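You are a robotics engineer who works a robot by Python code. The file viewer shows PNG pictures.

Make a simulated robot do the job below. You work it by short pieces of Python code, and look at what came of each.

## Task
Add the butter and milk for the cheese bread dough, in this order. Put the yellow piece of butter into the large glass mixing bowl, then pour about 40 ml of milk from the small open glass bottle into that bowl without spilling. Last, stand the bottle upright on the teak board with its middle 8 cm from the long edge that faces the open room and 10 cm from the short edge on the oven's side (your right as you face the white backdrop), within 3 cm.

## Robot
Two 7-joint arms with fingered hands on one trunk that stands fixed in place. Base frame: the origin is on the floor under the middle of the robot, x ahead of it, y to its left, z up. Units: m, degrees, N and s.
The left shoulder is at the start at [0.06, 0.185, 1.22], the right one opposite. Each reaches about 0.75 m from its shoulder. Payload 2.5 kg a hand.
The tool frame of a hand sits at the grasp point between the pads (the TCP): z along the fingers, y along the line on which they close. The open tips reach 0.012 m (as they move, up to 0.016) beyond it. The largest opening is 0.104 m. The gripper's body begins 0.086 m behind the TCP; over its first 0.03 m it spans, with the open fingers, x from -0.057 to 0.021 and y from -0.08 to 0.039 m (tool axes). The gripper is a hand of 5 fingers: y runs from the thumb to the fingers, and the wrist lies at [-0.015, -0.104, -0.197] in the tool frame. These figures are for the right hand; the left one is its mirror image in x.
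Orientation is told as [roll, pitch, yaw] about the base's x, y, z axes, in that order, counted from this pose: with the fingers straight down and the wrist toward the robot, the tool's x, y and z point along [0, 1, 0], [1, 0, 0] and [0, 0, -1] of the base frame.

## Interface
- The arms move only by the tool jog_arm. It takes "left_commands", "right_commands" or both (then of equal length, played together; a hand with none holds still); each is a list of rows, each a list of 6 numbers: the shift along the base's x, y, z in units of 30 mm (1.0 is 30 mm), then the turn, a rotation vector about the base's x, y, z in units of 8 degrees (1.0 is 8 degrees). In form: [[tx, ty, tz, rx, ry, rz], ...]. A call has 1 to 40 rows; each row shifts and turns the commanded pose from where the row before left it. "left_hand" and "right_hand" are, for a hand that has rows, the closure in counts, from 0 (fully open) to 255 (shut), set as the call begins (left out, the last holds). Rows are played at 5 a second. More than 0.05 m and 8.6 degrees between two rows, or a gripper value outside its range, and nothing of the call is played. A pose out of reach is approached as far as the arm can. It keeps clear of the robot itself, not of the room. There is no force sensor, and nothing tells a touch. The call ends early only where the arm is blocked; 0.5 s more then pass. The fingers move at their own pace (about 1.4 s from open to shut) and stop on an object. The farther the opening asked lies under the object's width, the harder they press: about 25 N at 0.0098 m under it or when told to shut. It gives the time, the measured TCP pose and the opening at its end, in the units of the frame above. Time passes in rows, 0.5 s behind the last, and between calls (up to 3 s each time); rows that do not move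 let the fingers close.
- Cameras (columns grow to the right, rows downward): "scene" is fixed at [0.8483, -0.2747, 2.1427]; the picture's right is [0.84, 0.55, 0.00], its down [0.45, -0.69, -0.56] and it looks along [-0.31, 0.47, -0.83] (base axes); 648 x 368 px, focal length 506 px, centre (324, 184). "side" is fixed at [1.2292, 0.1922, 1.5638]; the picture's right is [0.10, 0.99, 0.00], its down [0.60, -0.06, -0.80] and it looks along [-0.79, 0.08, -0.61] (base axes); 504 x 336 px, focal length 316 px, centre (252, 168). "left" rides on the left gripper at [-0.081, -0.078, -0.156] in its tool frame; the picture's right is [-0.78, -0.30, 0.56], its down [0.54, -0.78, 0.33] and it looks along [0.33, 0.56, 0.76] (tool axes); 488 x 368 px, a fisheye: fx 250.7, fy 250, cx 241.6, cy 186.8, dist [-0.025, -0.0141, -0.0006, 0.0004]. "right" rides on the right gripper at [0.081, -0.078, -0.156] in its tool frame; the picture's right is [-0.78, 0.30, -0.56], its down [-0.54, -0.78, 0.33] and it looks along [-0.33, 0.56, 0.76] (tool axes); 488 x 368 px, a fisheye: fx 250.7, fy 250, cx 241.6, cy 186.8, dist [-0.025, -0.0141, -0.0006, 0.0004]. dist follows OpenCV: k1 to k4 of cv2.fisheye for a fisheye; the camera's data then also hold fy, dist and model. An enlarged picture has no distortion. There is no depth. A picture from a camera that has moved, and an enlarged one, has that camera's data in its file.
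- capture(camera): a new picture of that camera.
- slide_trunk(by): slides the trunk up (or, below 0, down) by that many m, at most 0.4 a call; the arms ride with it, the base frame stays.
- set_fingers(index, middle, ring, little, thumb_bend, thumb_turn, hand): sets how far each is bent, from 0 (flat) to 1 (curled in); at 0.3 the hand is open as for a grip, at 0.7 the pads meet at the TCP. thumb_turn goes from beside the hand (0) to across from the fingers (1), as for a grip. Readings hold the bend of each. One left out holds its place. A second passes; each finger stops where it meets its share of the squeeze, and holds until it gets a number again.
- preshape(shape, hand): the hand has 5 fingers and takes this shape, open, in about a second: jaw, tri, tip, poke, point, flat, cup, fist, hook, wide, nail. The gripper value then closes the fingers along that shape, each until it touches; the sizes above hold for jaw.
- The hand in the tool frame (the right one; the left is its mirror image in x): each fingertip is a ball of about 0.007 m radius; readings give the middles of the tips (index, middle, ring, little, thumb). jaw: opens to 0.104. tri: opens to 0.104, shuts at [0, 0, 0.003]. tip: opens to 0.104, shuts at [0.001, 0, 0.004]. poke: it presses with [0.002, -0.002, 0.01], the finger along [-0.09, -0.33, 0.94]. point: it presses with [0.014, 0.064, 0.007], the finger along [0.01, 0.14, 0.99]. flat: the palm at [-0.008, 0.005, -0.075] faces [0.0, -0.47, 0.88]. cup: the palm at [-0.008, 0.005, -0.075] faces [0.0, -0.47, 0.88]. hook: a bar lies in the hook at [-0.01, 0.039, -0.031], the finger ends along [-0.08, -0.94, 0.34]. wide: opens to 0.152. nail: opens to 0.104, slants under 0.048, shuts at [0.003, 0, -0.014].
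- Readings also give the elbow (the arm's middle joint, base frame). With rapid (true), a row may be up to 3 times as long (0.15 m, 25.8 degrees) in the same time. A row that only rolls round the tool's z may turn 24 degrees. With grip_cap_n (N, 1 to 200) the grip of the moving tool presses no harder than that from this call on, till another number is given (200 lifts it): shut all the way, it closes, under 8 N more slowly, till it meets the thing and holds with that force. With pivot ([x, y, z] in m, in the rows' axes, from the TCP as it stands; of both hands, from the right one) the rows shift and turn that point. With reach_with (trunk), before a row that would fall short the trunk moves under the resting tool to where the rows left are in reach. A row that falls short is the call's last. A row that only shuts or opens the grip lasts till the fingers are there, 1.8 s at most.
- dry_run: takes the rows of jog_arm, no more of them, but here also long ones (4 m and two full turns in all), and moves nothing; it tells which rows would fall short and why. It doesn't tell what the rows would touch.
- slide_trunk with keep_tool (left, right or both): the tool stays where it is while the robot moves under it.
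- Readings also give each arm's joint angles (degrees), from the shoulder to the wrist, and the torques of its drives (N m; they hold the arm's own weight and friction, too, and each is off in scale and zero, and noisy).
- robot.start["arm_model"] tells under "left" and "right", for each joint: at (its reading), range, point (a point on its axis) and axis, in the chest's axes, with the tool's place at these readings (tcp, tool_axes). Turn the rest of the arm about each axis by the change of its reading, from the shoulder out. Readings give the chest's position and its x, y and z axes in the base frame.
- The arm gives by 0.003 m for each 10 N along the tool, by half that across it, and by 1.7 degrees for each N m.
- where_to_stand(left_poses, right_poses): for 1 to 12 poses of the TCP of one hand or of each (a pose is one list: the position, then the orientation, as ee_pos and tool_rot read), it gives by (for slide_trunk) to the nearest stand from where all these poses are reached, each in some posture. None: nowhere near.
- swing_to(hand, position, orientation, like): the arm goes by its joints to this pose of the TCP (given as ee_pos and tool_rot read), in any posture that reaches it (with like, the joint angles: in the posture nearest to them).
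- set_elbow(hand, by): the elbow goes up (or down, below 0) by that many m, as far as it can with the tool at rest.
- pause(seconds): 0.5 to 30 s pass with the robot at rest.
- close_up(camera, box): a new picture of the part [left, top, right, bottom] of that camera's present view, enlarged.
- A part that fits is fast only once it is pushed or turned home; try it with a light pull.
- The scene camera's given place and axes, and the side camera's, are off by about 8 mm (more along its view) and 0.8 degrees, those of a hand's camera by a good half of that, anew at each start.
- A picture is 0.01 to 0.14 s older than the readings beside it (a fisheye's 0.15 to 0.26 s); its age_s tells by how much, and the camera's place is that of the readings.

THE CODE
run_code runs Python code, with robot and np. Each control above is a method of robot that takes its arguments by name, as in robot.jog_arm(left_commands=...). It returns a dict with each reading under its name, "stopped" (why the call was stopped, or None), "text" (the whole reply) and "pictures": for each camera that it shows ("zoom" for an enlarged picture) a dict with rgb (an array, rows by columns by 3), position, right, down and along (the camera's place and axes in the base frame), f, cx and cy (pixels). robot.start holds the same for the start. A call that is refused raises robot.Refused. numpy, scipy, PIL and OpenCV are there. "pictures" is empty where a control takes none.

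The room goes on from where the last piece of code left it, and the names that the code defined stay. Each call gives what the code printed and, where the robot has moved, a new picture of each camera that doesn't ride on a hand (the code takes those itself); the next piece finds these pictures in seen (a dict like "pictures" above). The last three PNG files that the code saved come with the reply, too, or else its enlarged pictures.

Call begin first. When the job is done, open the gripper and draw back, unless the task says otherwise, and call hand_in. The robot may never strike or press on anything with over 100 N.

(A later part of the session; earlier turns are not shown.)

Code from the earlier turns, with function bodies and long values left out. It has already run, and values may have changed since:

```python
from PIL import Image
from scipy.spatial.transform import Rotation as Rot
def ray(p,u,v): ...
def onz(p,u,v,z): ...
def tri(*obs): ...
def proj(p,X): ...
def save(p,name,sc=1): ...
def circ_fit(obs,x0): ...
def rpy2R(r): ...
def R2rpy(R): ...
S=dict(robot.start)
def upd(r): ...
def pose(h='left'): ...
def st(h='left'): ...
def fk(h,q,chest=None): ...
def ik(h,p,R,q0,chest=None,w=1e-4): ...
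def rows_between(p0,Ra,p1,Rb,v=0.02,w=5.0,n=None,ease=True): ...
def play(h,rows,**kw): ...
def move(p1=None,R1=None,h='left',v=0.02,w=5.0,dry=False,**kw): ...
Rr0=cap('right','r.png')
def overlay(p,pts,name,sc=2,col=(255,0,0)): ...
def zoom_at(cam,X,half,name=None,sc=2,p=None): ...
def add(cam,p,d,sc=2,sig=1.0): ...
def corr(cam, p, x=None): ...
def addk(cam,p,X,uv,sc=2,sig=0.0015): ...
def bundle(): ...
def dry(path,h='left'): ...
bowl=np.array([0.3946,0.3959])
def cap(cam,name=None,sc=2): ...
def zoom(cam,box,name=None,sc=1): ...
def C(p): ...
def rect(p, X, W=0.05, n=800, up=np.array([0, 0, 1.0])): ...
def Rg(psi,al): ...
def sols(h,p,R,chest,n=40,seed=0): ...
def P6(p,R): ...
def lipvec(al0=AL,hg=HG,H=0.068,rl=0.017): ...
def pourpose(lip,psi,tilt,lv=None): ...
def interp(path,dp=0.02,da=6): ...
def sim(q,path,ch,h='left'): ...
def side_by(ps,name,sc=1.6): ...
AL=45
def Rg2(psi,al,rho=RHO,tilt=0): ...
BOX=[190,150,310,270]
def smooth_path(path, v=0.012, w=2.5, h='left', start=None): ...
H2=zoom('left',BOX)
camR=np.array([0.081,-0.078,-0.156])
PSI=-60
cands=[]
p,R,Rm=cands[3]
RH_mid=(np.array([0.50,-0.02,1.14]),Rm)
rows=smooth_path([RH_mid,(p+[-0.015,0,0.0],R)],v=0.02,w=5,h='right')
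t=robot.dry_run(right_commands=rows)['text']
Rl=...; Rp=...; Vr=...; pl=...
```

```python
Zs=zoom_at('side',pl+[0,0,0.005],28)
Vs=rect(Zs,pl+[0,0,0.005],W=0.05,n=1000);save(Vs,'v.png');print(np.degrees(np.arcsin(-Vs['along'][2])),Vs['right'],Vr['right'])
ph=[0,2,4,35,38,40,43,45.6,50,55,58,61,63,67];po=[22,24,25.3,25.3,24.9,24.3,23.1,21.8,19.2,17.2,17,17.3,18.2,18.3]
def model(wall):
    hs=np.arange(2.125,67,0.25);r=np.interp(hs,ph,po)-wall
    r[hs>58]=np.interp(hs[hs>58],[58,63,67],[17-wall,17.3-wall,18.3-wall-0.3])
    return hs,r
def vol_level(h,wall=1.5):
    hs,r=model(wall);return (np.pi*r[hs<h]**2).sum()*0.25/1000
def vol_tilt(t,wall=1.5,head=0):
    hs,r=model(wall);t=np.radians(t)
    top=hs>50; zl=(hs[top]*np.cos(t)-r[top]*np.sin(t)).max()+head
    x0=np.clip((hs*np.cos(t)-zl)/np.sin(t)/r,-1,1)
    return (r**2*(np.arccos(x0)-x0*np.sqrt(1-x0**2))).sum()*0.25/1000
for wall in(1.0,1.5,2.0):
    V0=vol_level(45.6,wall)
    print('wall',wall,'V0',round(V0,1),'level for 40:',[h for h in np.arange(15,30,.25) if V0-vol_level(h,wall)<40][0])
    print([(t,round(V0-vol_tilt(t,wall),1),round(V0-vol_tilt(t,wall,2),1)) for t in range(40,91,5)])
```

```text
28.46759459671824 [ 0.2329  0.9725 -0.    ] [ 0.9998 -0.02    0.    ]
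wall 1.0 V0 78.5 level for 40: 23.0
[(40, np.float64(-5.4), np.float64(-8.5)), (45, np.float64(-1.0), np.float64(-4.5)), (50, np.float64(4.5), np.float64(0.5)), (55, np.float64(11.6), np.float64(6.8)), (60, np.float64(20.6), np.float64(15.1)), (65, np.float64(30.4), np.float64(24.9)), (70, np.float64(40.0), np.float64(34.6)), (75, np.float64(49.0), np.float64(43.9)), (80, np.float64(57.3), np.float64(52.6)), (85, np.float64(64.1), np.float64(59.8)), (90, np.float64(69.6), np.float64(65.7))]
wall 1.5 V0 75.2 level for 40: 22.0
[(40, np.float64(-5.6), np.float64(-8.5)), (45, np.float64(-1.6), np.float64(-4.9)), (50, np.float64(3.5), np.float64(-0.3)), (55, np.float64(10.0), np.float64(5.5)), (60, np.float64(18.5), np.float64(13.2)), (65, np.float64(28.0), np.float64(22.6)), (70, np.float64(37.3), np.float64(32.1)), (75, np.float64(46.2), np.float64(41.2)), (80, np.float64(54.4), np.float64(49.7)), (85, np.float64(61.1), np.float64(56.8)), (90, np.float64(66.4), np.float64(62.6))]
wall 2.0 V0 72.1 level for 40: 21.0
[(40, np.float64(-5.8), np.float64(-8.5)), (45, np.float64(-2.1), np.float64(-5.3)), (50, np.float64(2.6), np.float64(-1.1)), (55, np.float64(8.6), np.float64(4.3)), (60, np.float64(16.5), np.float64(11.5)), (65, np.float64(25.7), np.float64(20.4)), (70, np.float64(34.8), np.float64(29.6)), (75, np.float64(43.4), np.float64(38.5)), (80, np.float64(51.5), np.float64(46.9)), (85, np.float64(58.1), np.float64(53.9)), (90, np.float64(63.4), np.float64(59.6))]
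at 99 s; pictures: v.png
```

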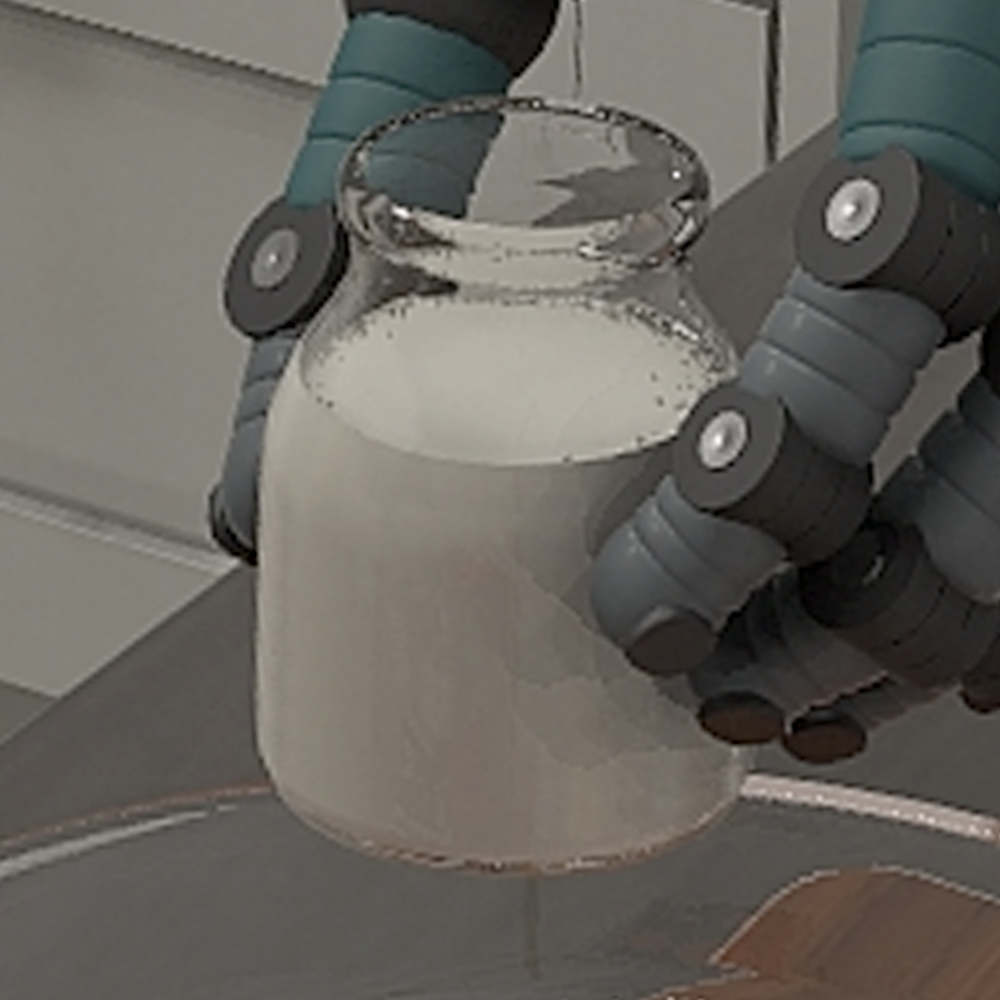

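```python
fwp=np.array([np.cos(np.radians(PSI)),np.sin(np.radians(PSI)),0]);lfp=np.array([-fwp[1],fwp[0],0])
def rv(a,d): return Rot.from_rotvec(np.radians(d)*np.array(a)).as_matrix()
Cr=rv(lfp,3.5)@rv(fwp,-1.2)
Rup=Cr@Rl
mouth_t=Rl.T@np.array([-0.0003,0.0025,0.0395])
lip_t=mouth_t+Rup.T@(0.0175*fwp)
LIPXY=bowl+0.025*fwp[:2]+0.004*lfp[:2]
def ppose(t):
    R=rv(lfp,t)@Rup; z=np.interp(t,[0,15,30,45,60,75,90],[1.125,1.09,1.05,1.02,1.005,0.997,0.995])
    return np.r_[LIPXY,z]-R@lip_t,R
def tilt_now():
    ax=pose()[1]@Rup.T@np.array([0,0,1.]);return np.degrees(np.arccos(ax[2]))
print(ppose(0)[0],ppose(75)[0])
r=dry([ppose(t) for t in(0,15,30,45,60,70,80,60,45,30,15,0)])
rows=smooth_path([ppose(t) for t in(0,15,30,40)],v=0.008,w=2.2)
r=play('left',rows);st();print(tilt_now(),S['left_fingertips'])
r=upd(robot.pause(seconds=1))
def look(W=0.09):
    p,R=pose();X=np.r_[LIPXY,0.985]
    a=rect(zoom_at('right',X,62,p=Rp),X,W=W);b=rect(zoom_at('side',X,40),X,W=W)
    Image.fromarray(np.hstack([a['rgb'],b['rgb']])).save('v.png');return a,b
look();H3=zoom('left',BOX);side_by([H2,H3],'h.png')
```

```text
[0.4002 0.3906 1.0855] [0.3876 0.4124 1.0038]
every row is in reach
left fingertips at the last pose, as now bent (base frame): [[0.428, 0.398, 1.092], [0.422, 0.41, 1.081], [0.411, 0.421, 1.072], [0.404, 0.439, 1.071], [0.375, 0.374, 1.08]]
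t 103.6 left [0.389, 0.4084, 1.0138] [-1.2, -5.8, 24.5] w 0.0397 q [112.5, 99.0, -91.2, 122.4, 67.5, -79.4, 47.2] elb [0.0397, 0.456, 1.1117] chest [0.0037, 0.0017, 1.1214]
39.821327705184416 [[-0.0055, 0.0288, 0.0039], [0.0121, 0.0281, 0.0042], [0.0276, 0.0207, 0.0003], [0.0426, 0.0231, -0.012], [0.0001, -0.0304, 0.0025]]
at 105 s; pictures: scene, side, v.png, h.png
```

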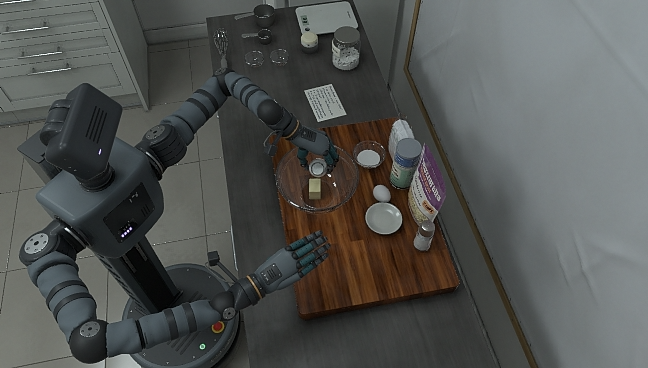

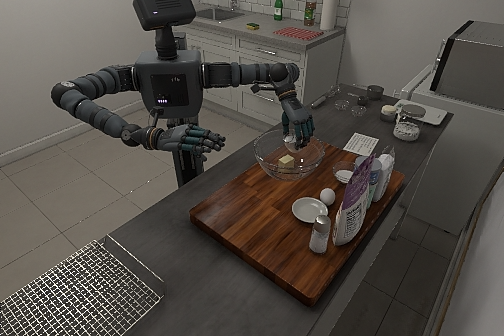

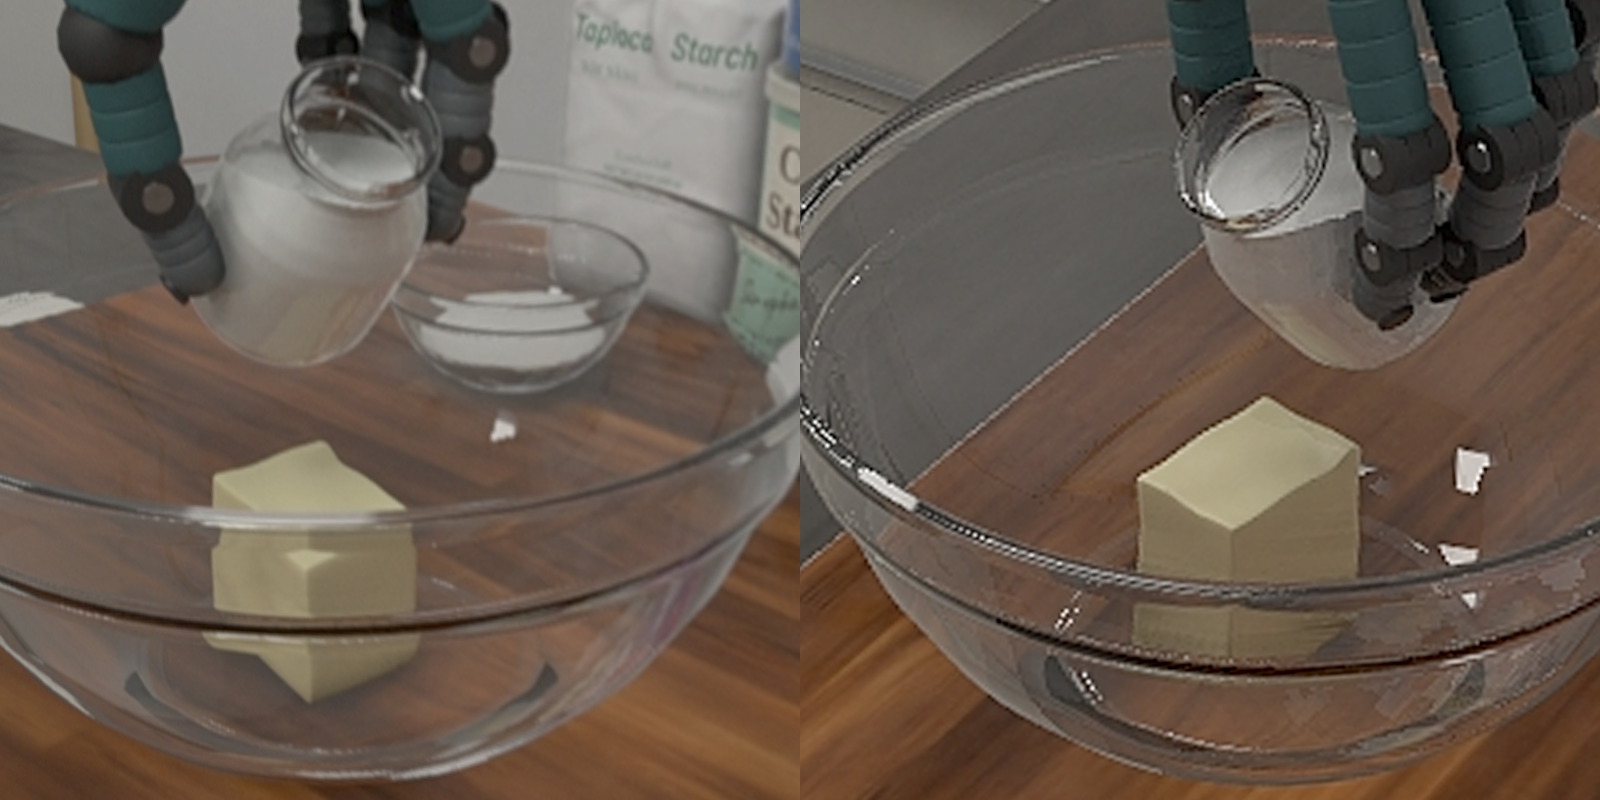

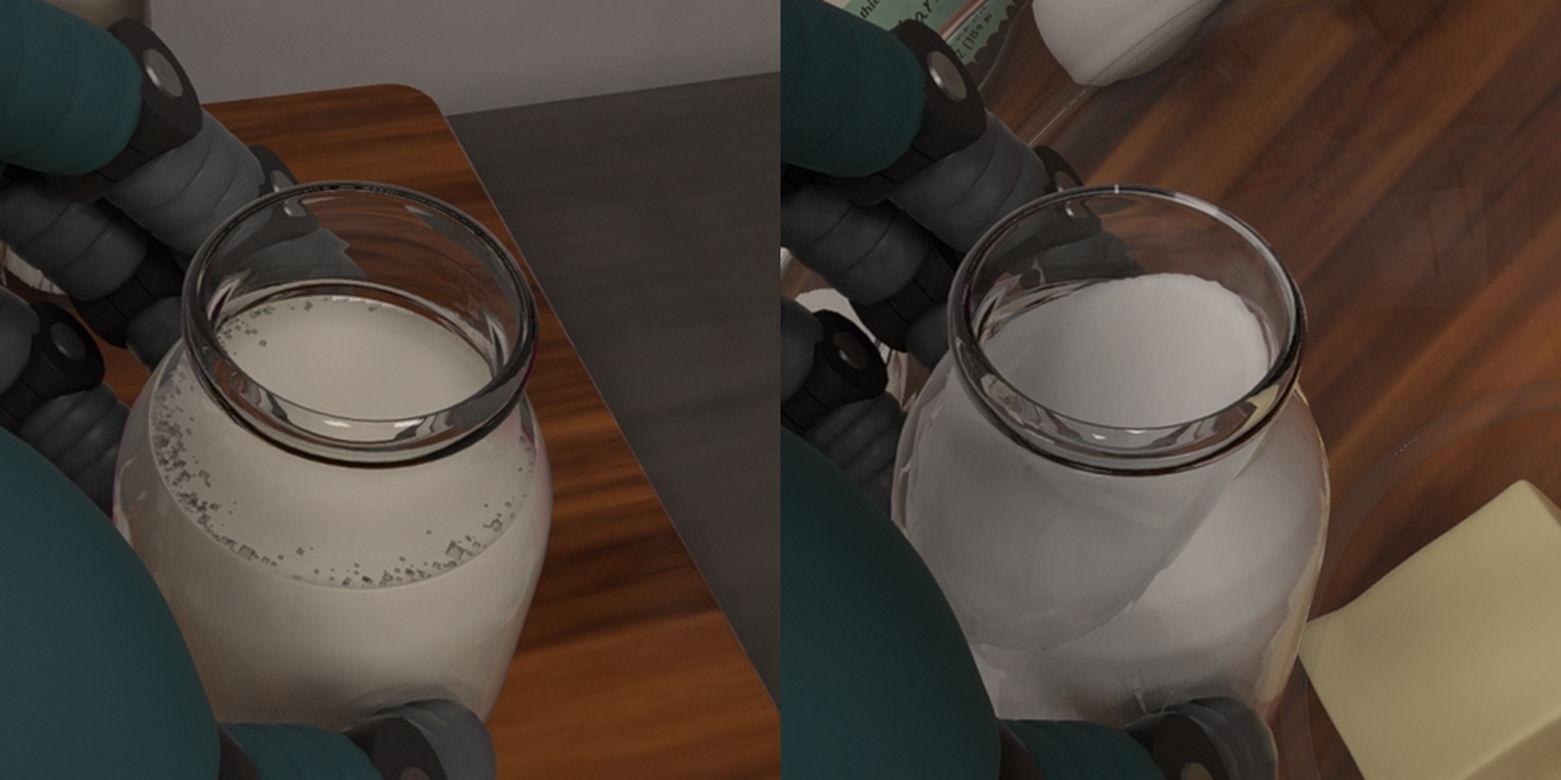

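```python
rows=smooth_path([ppose(t) for t in(45,52,60)],v=0.008,w=1.0)
r=play('left',rows);st();print(tilt_now(),S['left_fingertips'])
a1,b1=look();import shutil;shutil.copy('v.png','v0.png');H4=zoom('left',BOX)
r=upd(robot.pause(seconds=3))
a2,b2=look();H5=zoom('left',BOX);side_by([H4,H5],'h.png')
Image.fromarray(np.hstack([a1['rgb'],b1['rgb']])).save('v0.png')
```

```text
t 109.9 left [0.3883, 0.4124, 1.0007] [18.8, -3.2, 23.0] w 0.0397 q [107.8, 88.5, -92.2, 124.6, 55.7, -93.4, 47.9] elb [0.0866, 0.4531, 1.1288] chest [0.004, 0.0016, 1.1214]
59.92372268474752 [[-0.0055, 0.0288, 0.0039], [0.0121, 0.0281, 0.0042], [0.0276, 0.0207, 0.0003], [0.0426, 0.0231, -0.012], [0.0001, -0.0304, 0.0025]]
at 115 s; pictures: scene, side, v.png, h.png, v0.png
```

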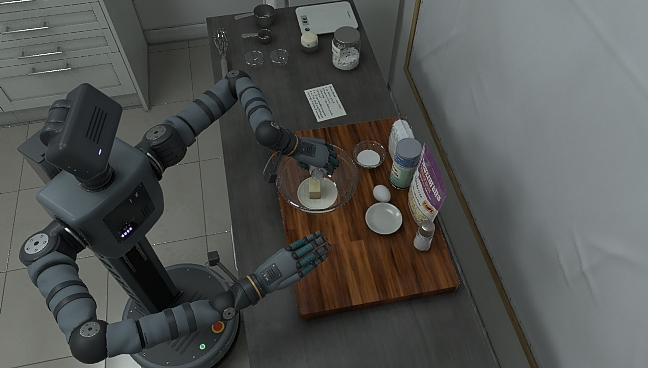

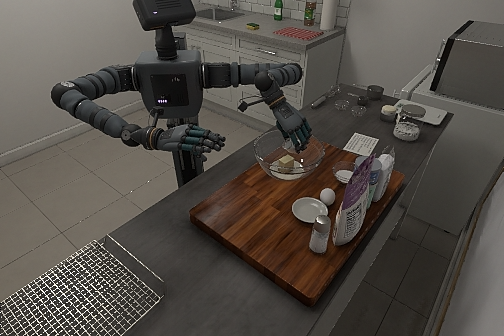

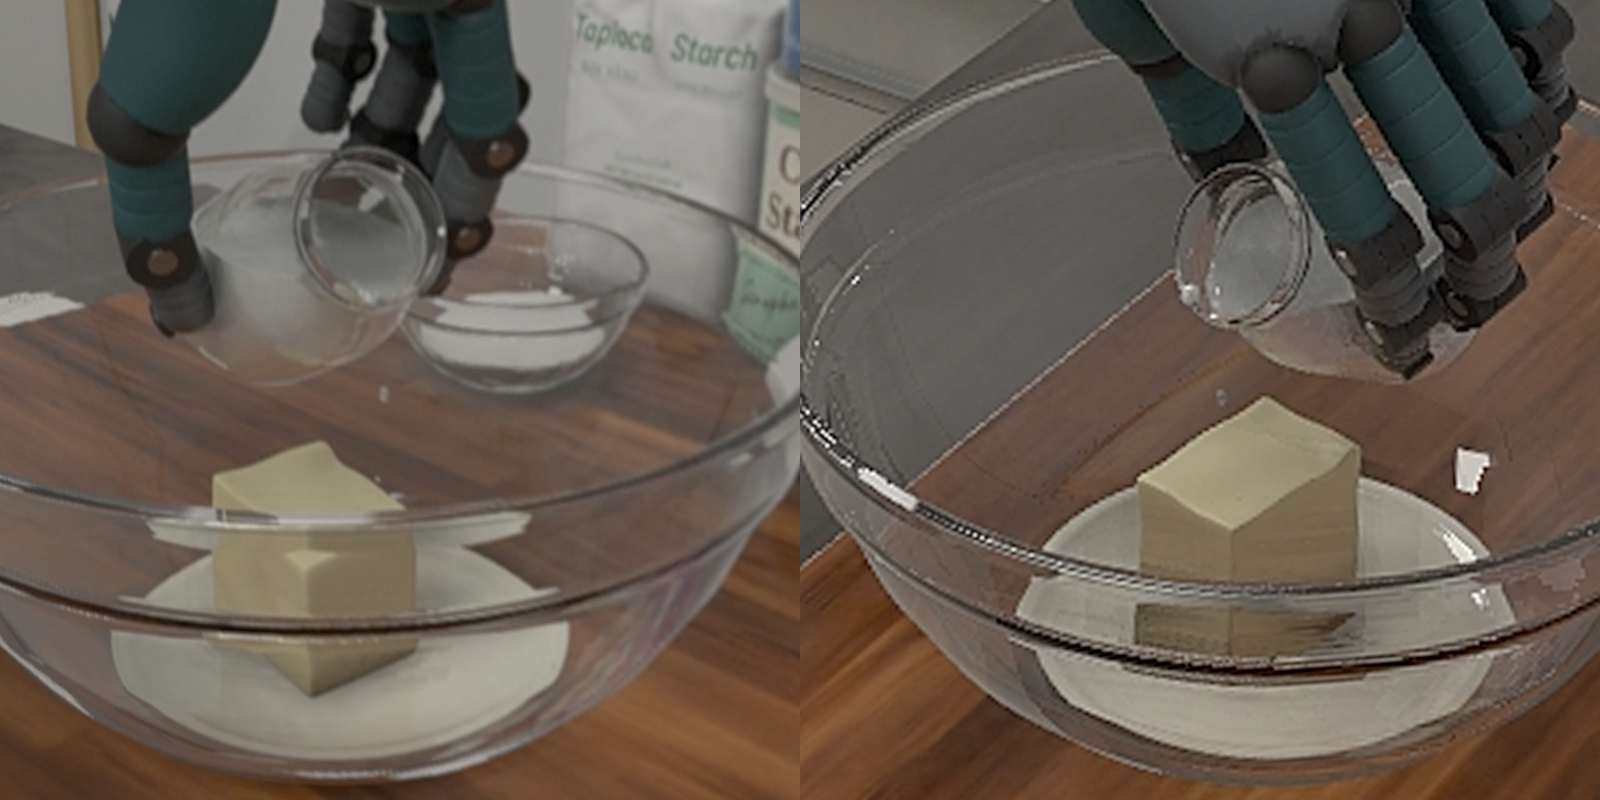

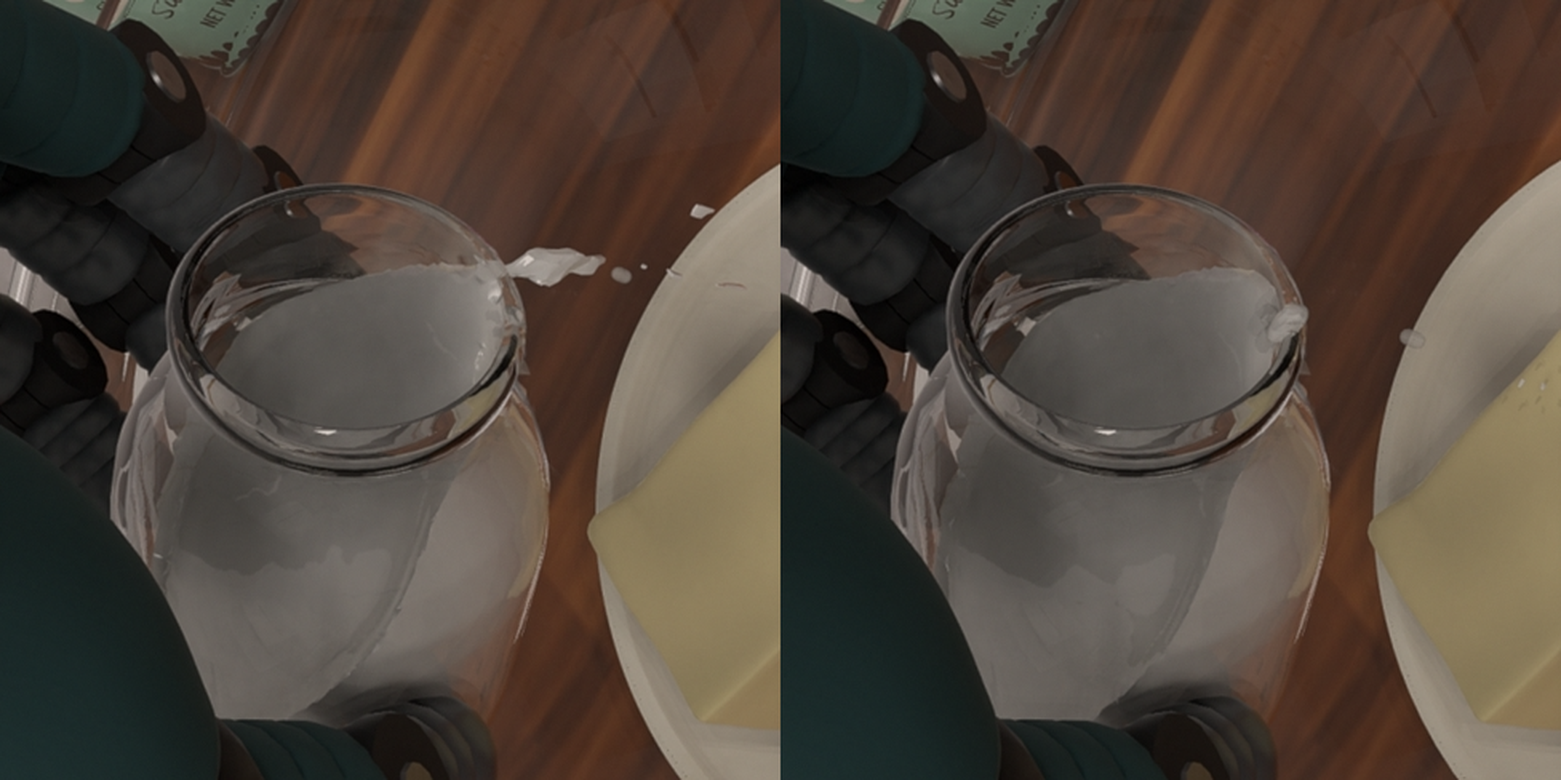

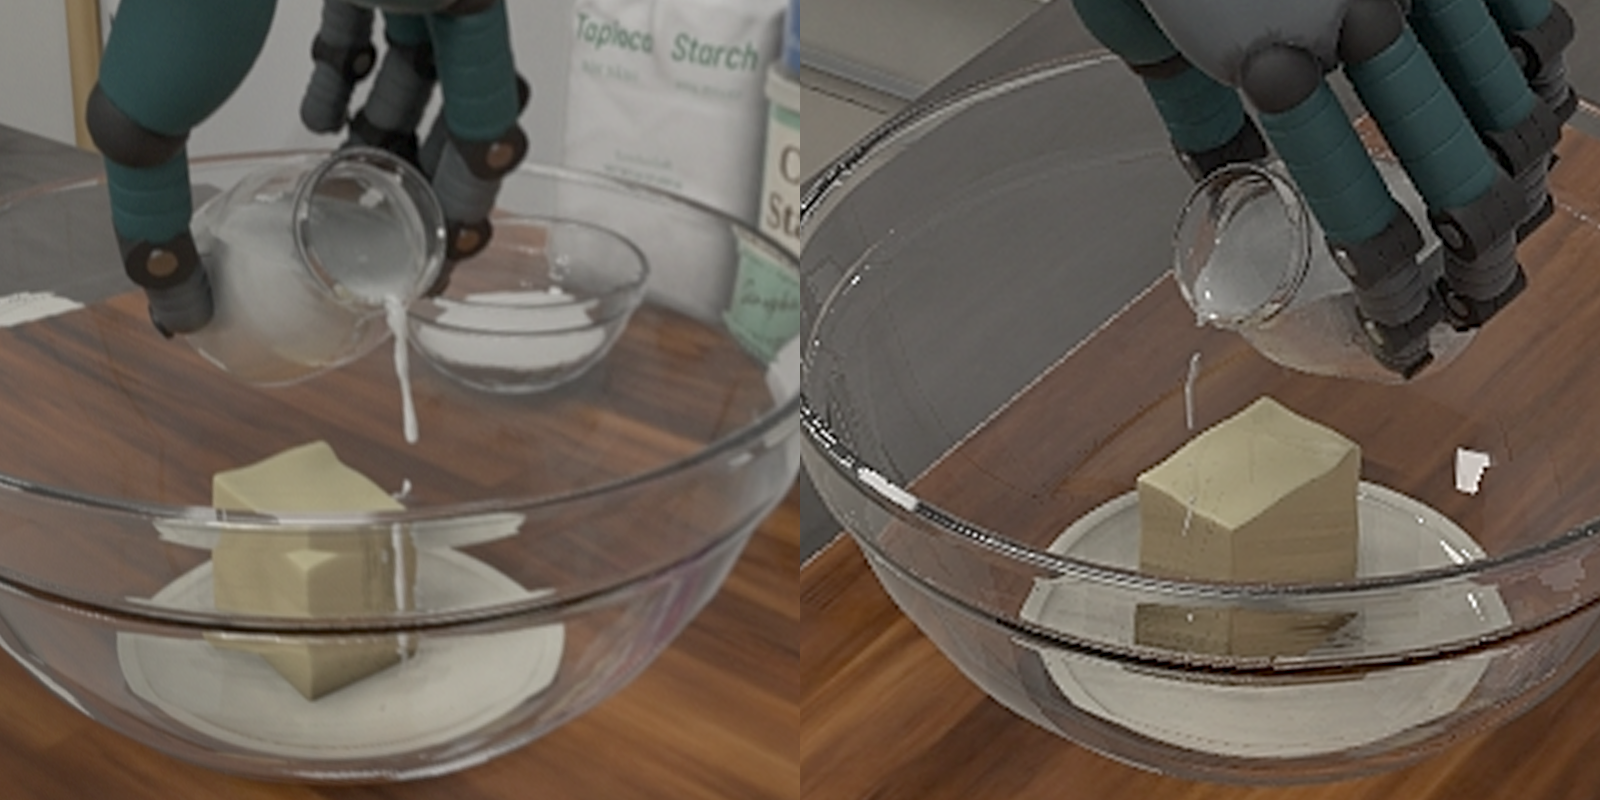

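```python
rows=smooth_path([ppose(t) for t in(45,30,15,0)]+[(ppose(0)[0]+[0,0,0.013],ppose(0)[1])],v=0.009,w=3)
r=play('left',rows);st();print(tilt_now(),S['left_fingertips'])
r=upd(robot.pause(seconds=2))
def level_pic(name='v.png'):
    p,R=pose()
    Z=zoom_at('right',p+[0,0,0.005],38,p=Rp);V=rect(Z,p+[0,0,0.005],W=0.05,n=1000);save(V,name);print(np.degrees(np.arcsin(-V['along'][2])));return V
V_1=level_pic()
H6=zoom('left',BOX);side_by([H3,H6],'h.png')
```

```text
t 120.9 left [0.3973, 0.3916, 1.0979] [-41.3, -8.1, 29.8] w 0.0396 q [125.4, 109.3, -92.0, 112.7, 95.2, -63.9, 45.7] elb [0.0023, 0.4458, 1.0819] chest [0.0035, 0.0019, 1.1216]
0.11993123696475594 [[-0.0055, 0.0288, 0.0039], [0.0122, 0.028, 0.004], [0.0276, 0.0207, 0.0003], [0.0426, 0.0231, -0.012], [0.0001, -0.0304, 0.0025]]
5.870562897941113
at 123 s; pictures: scene, side, v.png, h.png
```

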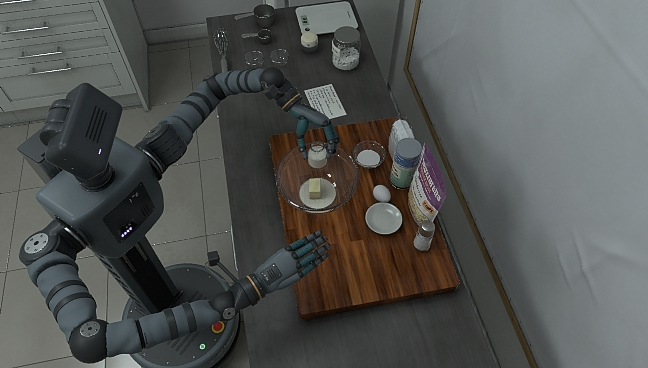

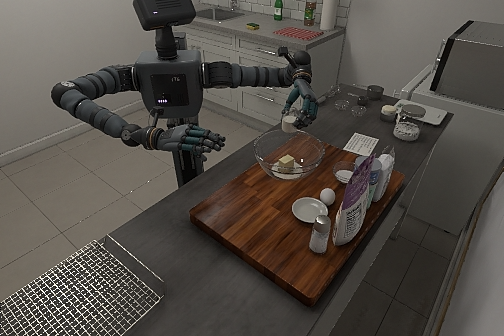

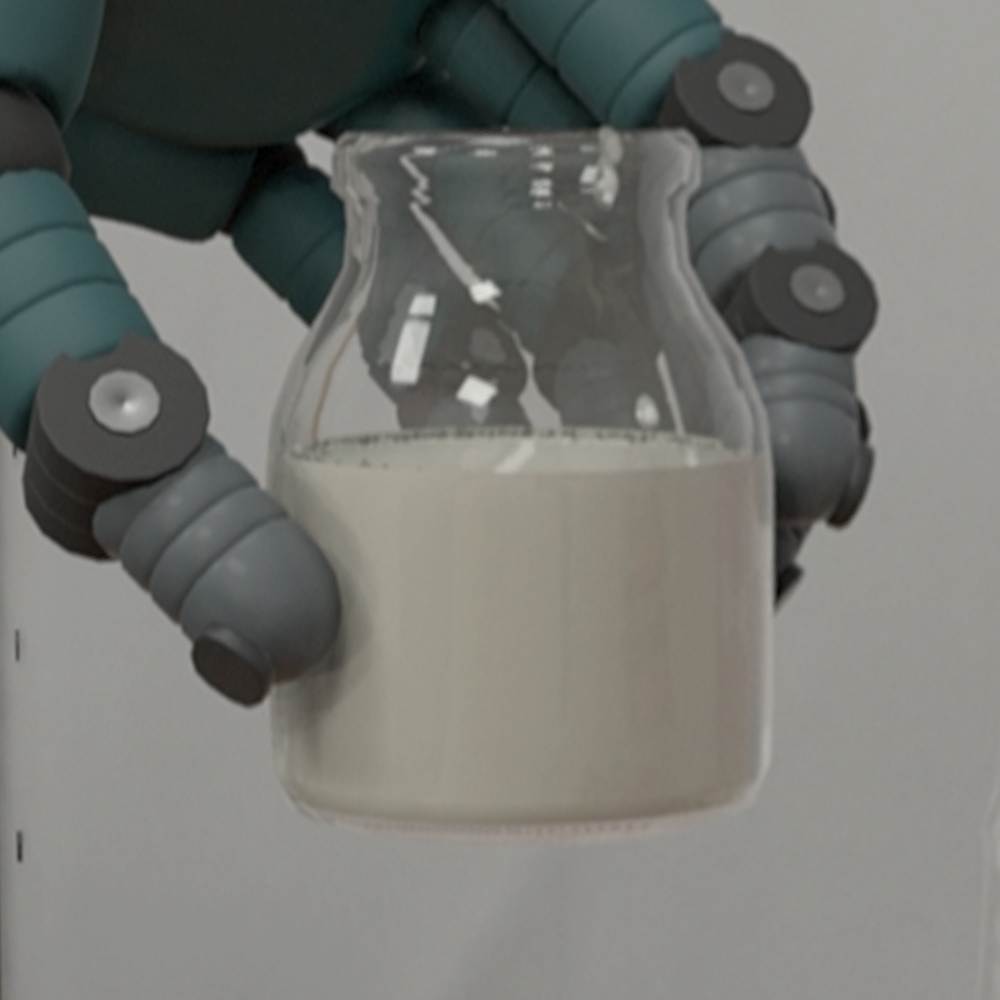

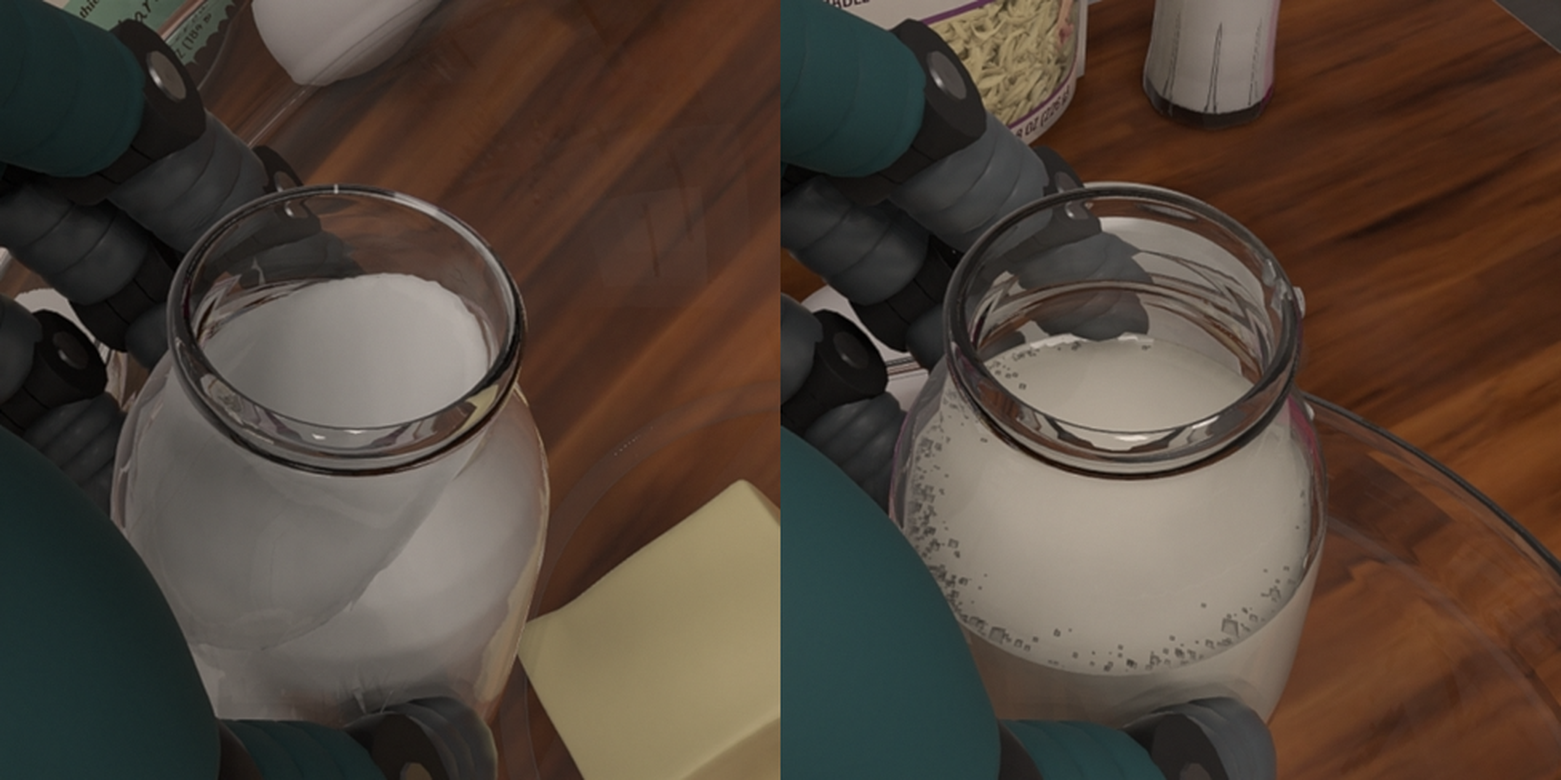

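```python
V0=vol_level(45.6,1.3);print(V0,V0-vol_level(35.65,1.3),[(t,round(V0-vol_tilt(t,1.3),1)) for t in(58,58.6,59,70,70.6,71,72)])
rows=smooth_path([ppose(t) for t in(0,15,30,45,55)],v=0.009,w=2.5)
r=play('left',rows)
rows=smooth_path([ppose(t) for t in(60,66,72)],v=0.008,w=0.9)
r=play('left',rows);st();print(tilt_now(),S['left_fingertips'])
a1,b1=look();H7=zoom('left',BOX)
r=upd(robot.pause(seconds=3.5));print(tilt_now())
rows=smooth_path([ppose(t) for t in(60,45,30,15,0)]+[(ppose(0)[0]+[0,0,0.013],ppose(0)[1])],v=0.009,w=3)
r=play('left',rows);st()
r=upd(robot.pause(seconds=2))
Image.fromarray(np.hstack([a1['rgb'],b1['rgb']])).save('v0.png')
H8=zoom('left',BOX);side_by([H7,H8],'h.png')
V_2=level_pic('v2.png')
```

```text
76.5255288502335 15.651124575550035 [(58, np.float64(15.6)), (58.6, np.float64(16.7)), (59, np.float64(17.4)), (70, np.float64(38.4)), (70.6, np.float64(39.5)), (71, np.float64(40.2)), (72, np.float64(42.0))]
t 133.9 left [0.3867, 0.4133, 1.0034] [31.0, -1.8, 22.2] w 0.0396 q [106.7, 81.0, -94.3, 124.5, 50.0, -102.9, 46.5] elb [0.1205, 0.4477, 1.1379] chest [0.0041, 0.0023, 1.1211]
72.18980419346337 [[-0.0055, 0.0288, 0.0039], [0.0122, 0.028, 0.004], [0.0276, 0.0207, 0.0003], [0.0426, 0.0231, -0.012], [0.0001, -0.0304, 0.0025]]
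72.07721807136637
t 145.8 left [0.401, 0.3898, 1.1005] [-41.3, -8.1, 29.6] w 0.0396 q [124.2, 108.1, -90.9, 112.0, 95.5, -63.9, 46.1] elb [0.0055, 0.4474, 1.0849] chest [0.0032, 0.0022, 1.1195]
5.473051223051345
at 148 s; pictures: scene, side, v0.png, h.png, v2.png
```

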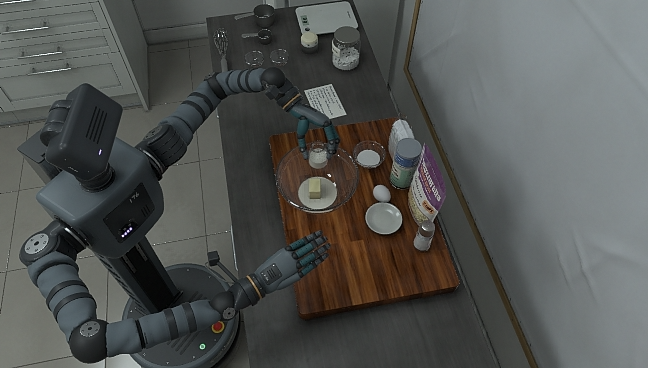

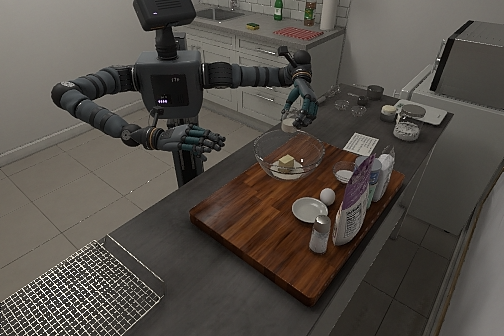

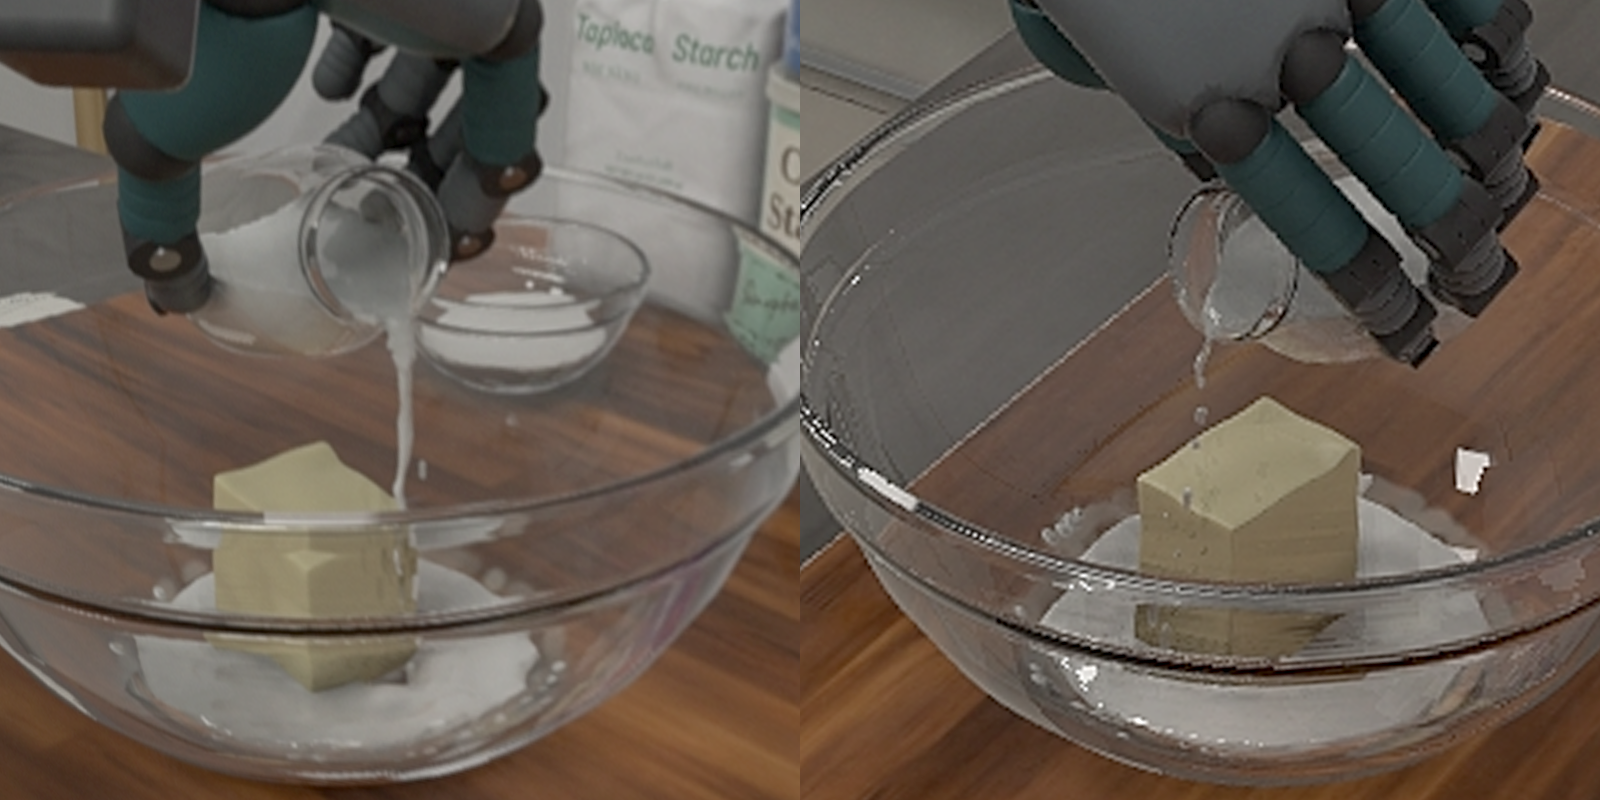

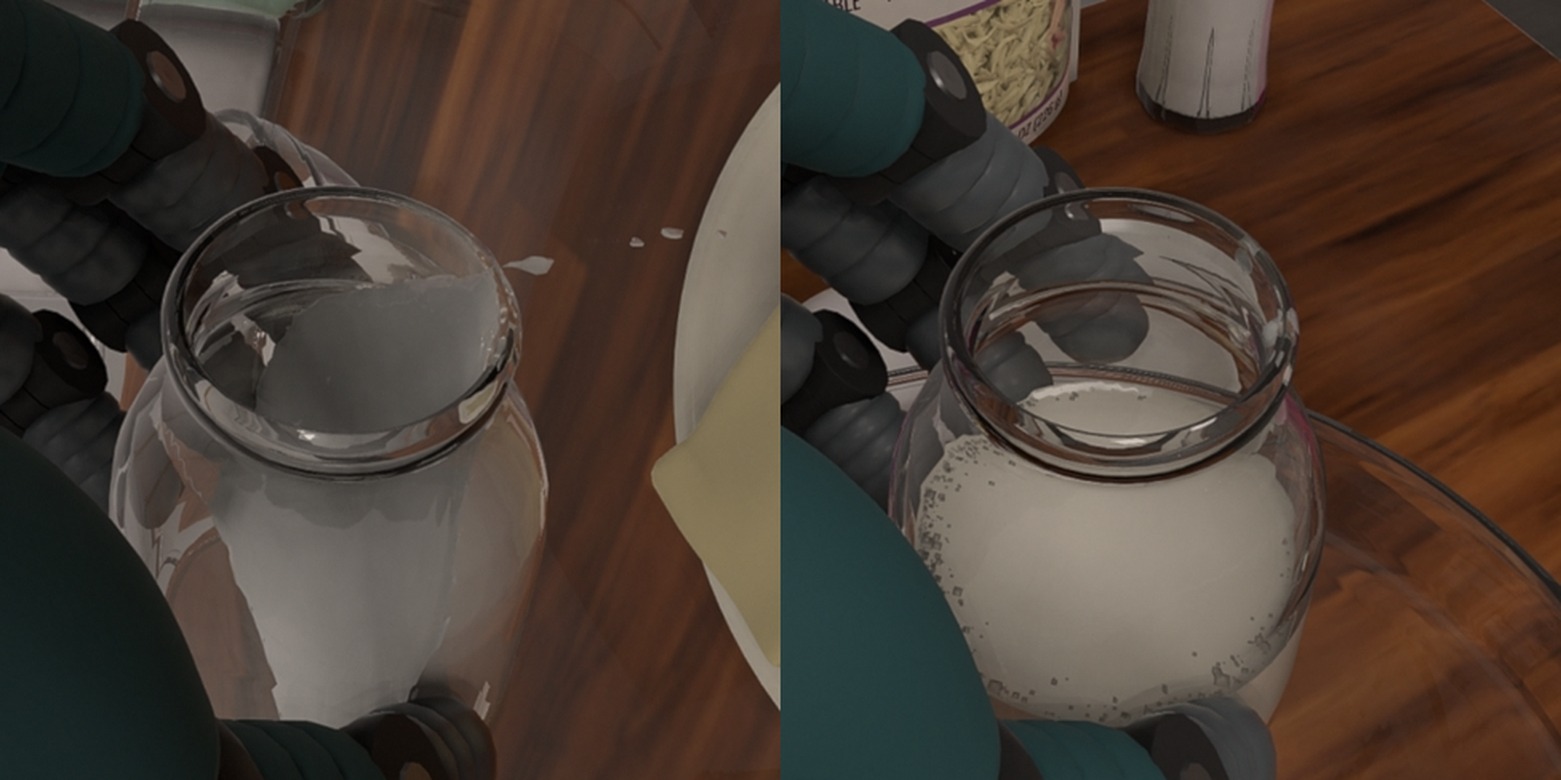

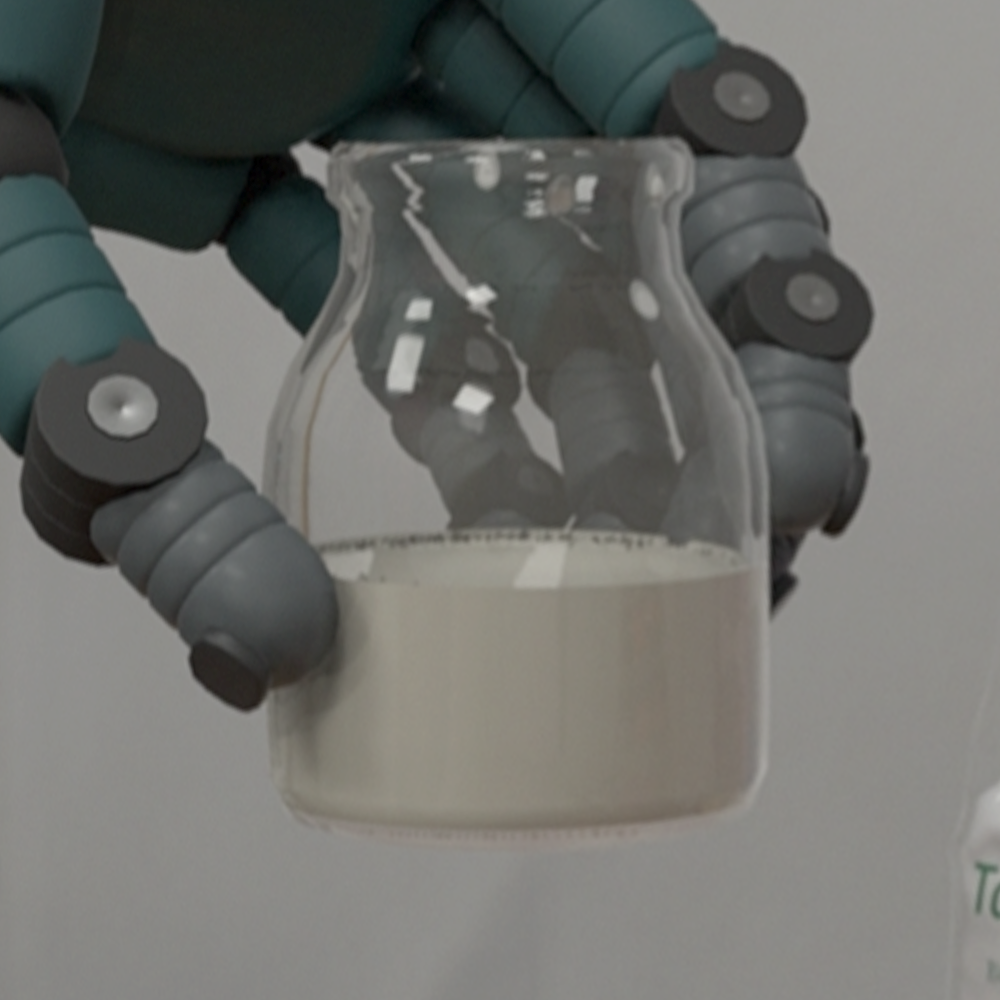

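```python
print(V0-vol_level(25.6,1.3))
a2,b2=look(W=0.11)
ZA=zoom('scene',[255,125,385,235],'za.png',2)
L12=cap('left','l.png')
```

```text
34.19344037138321
at 148 s; pictures: v.png, za.png, l.png
```

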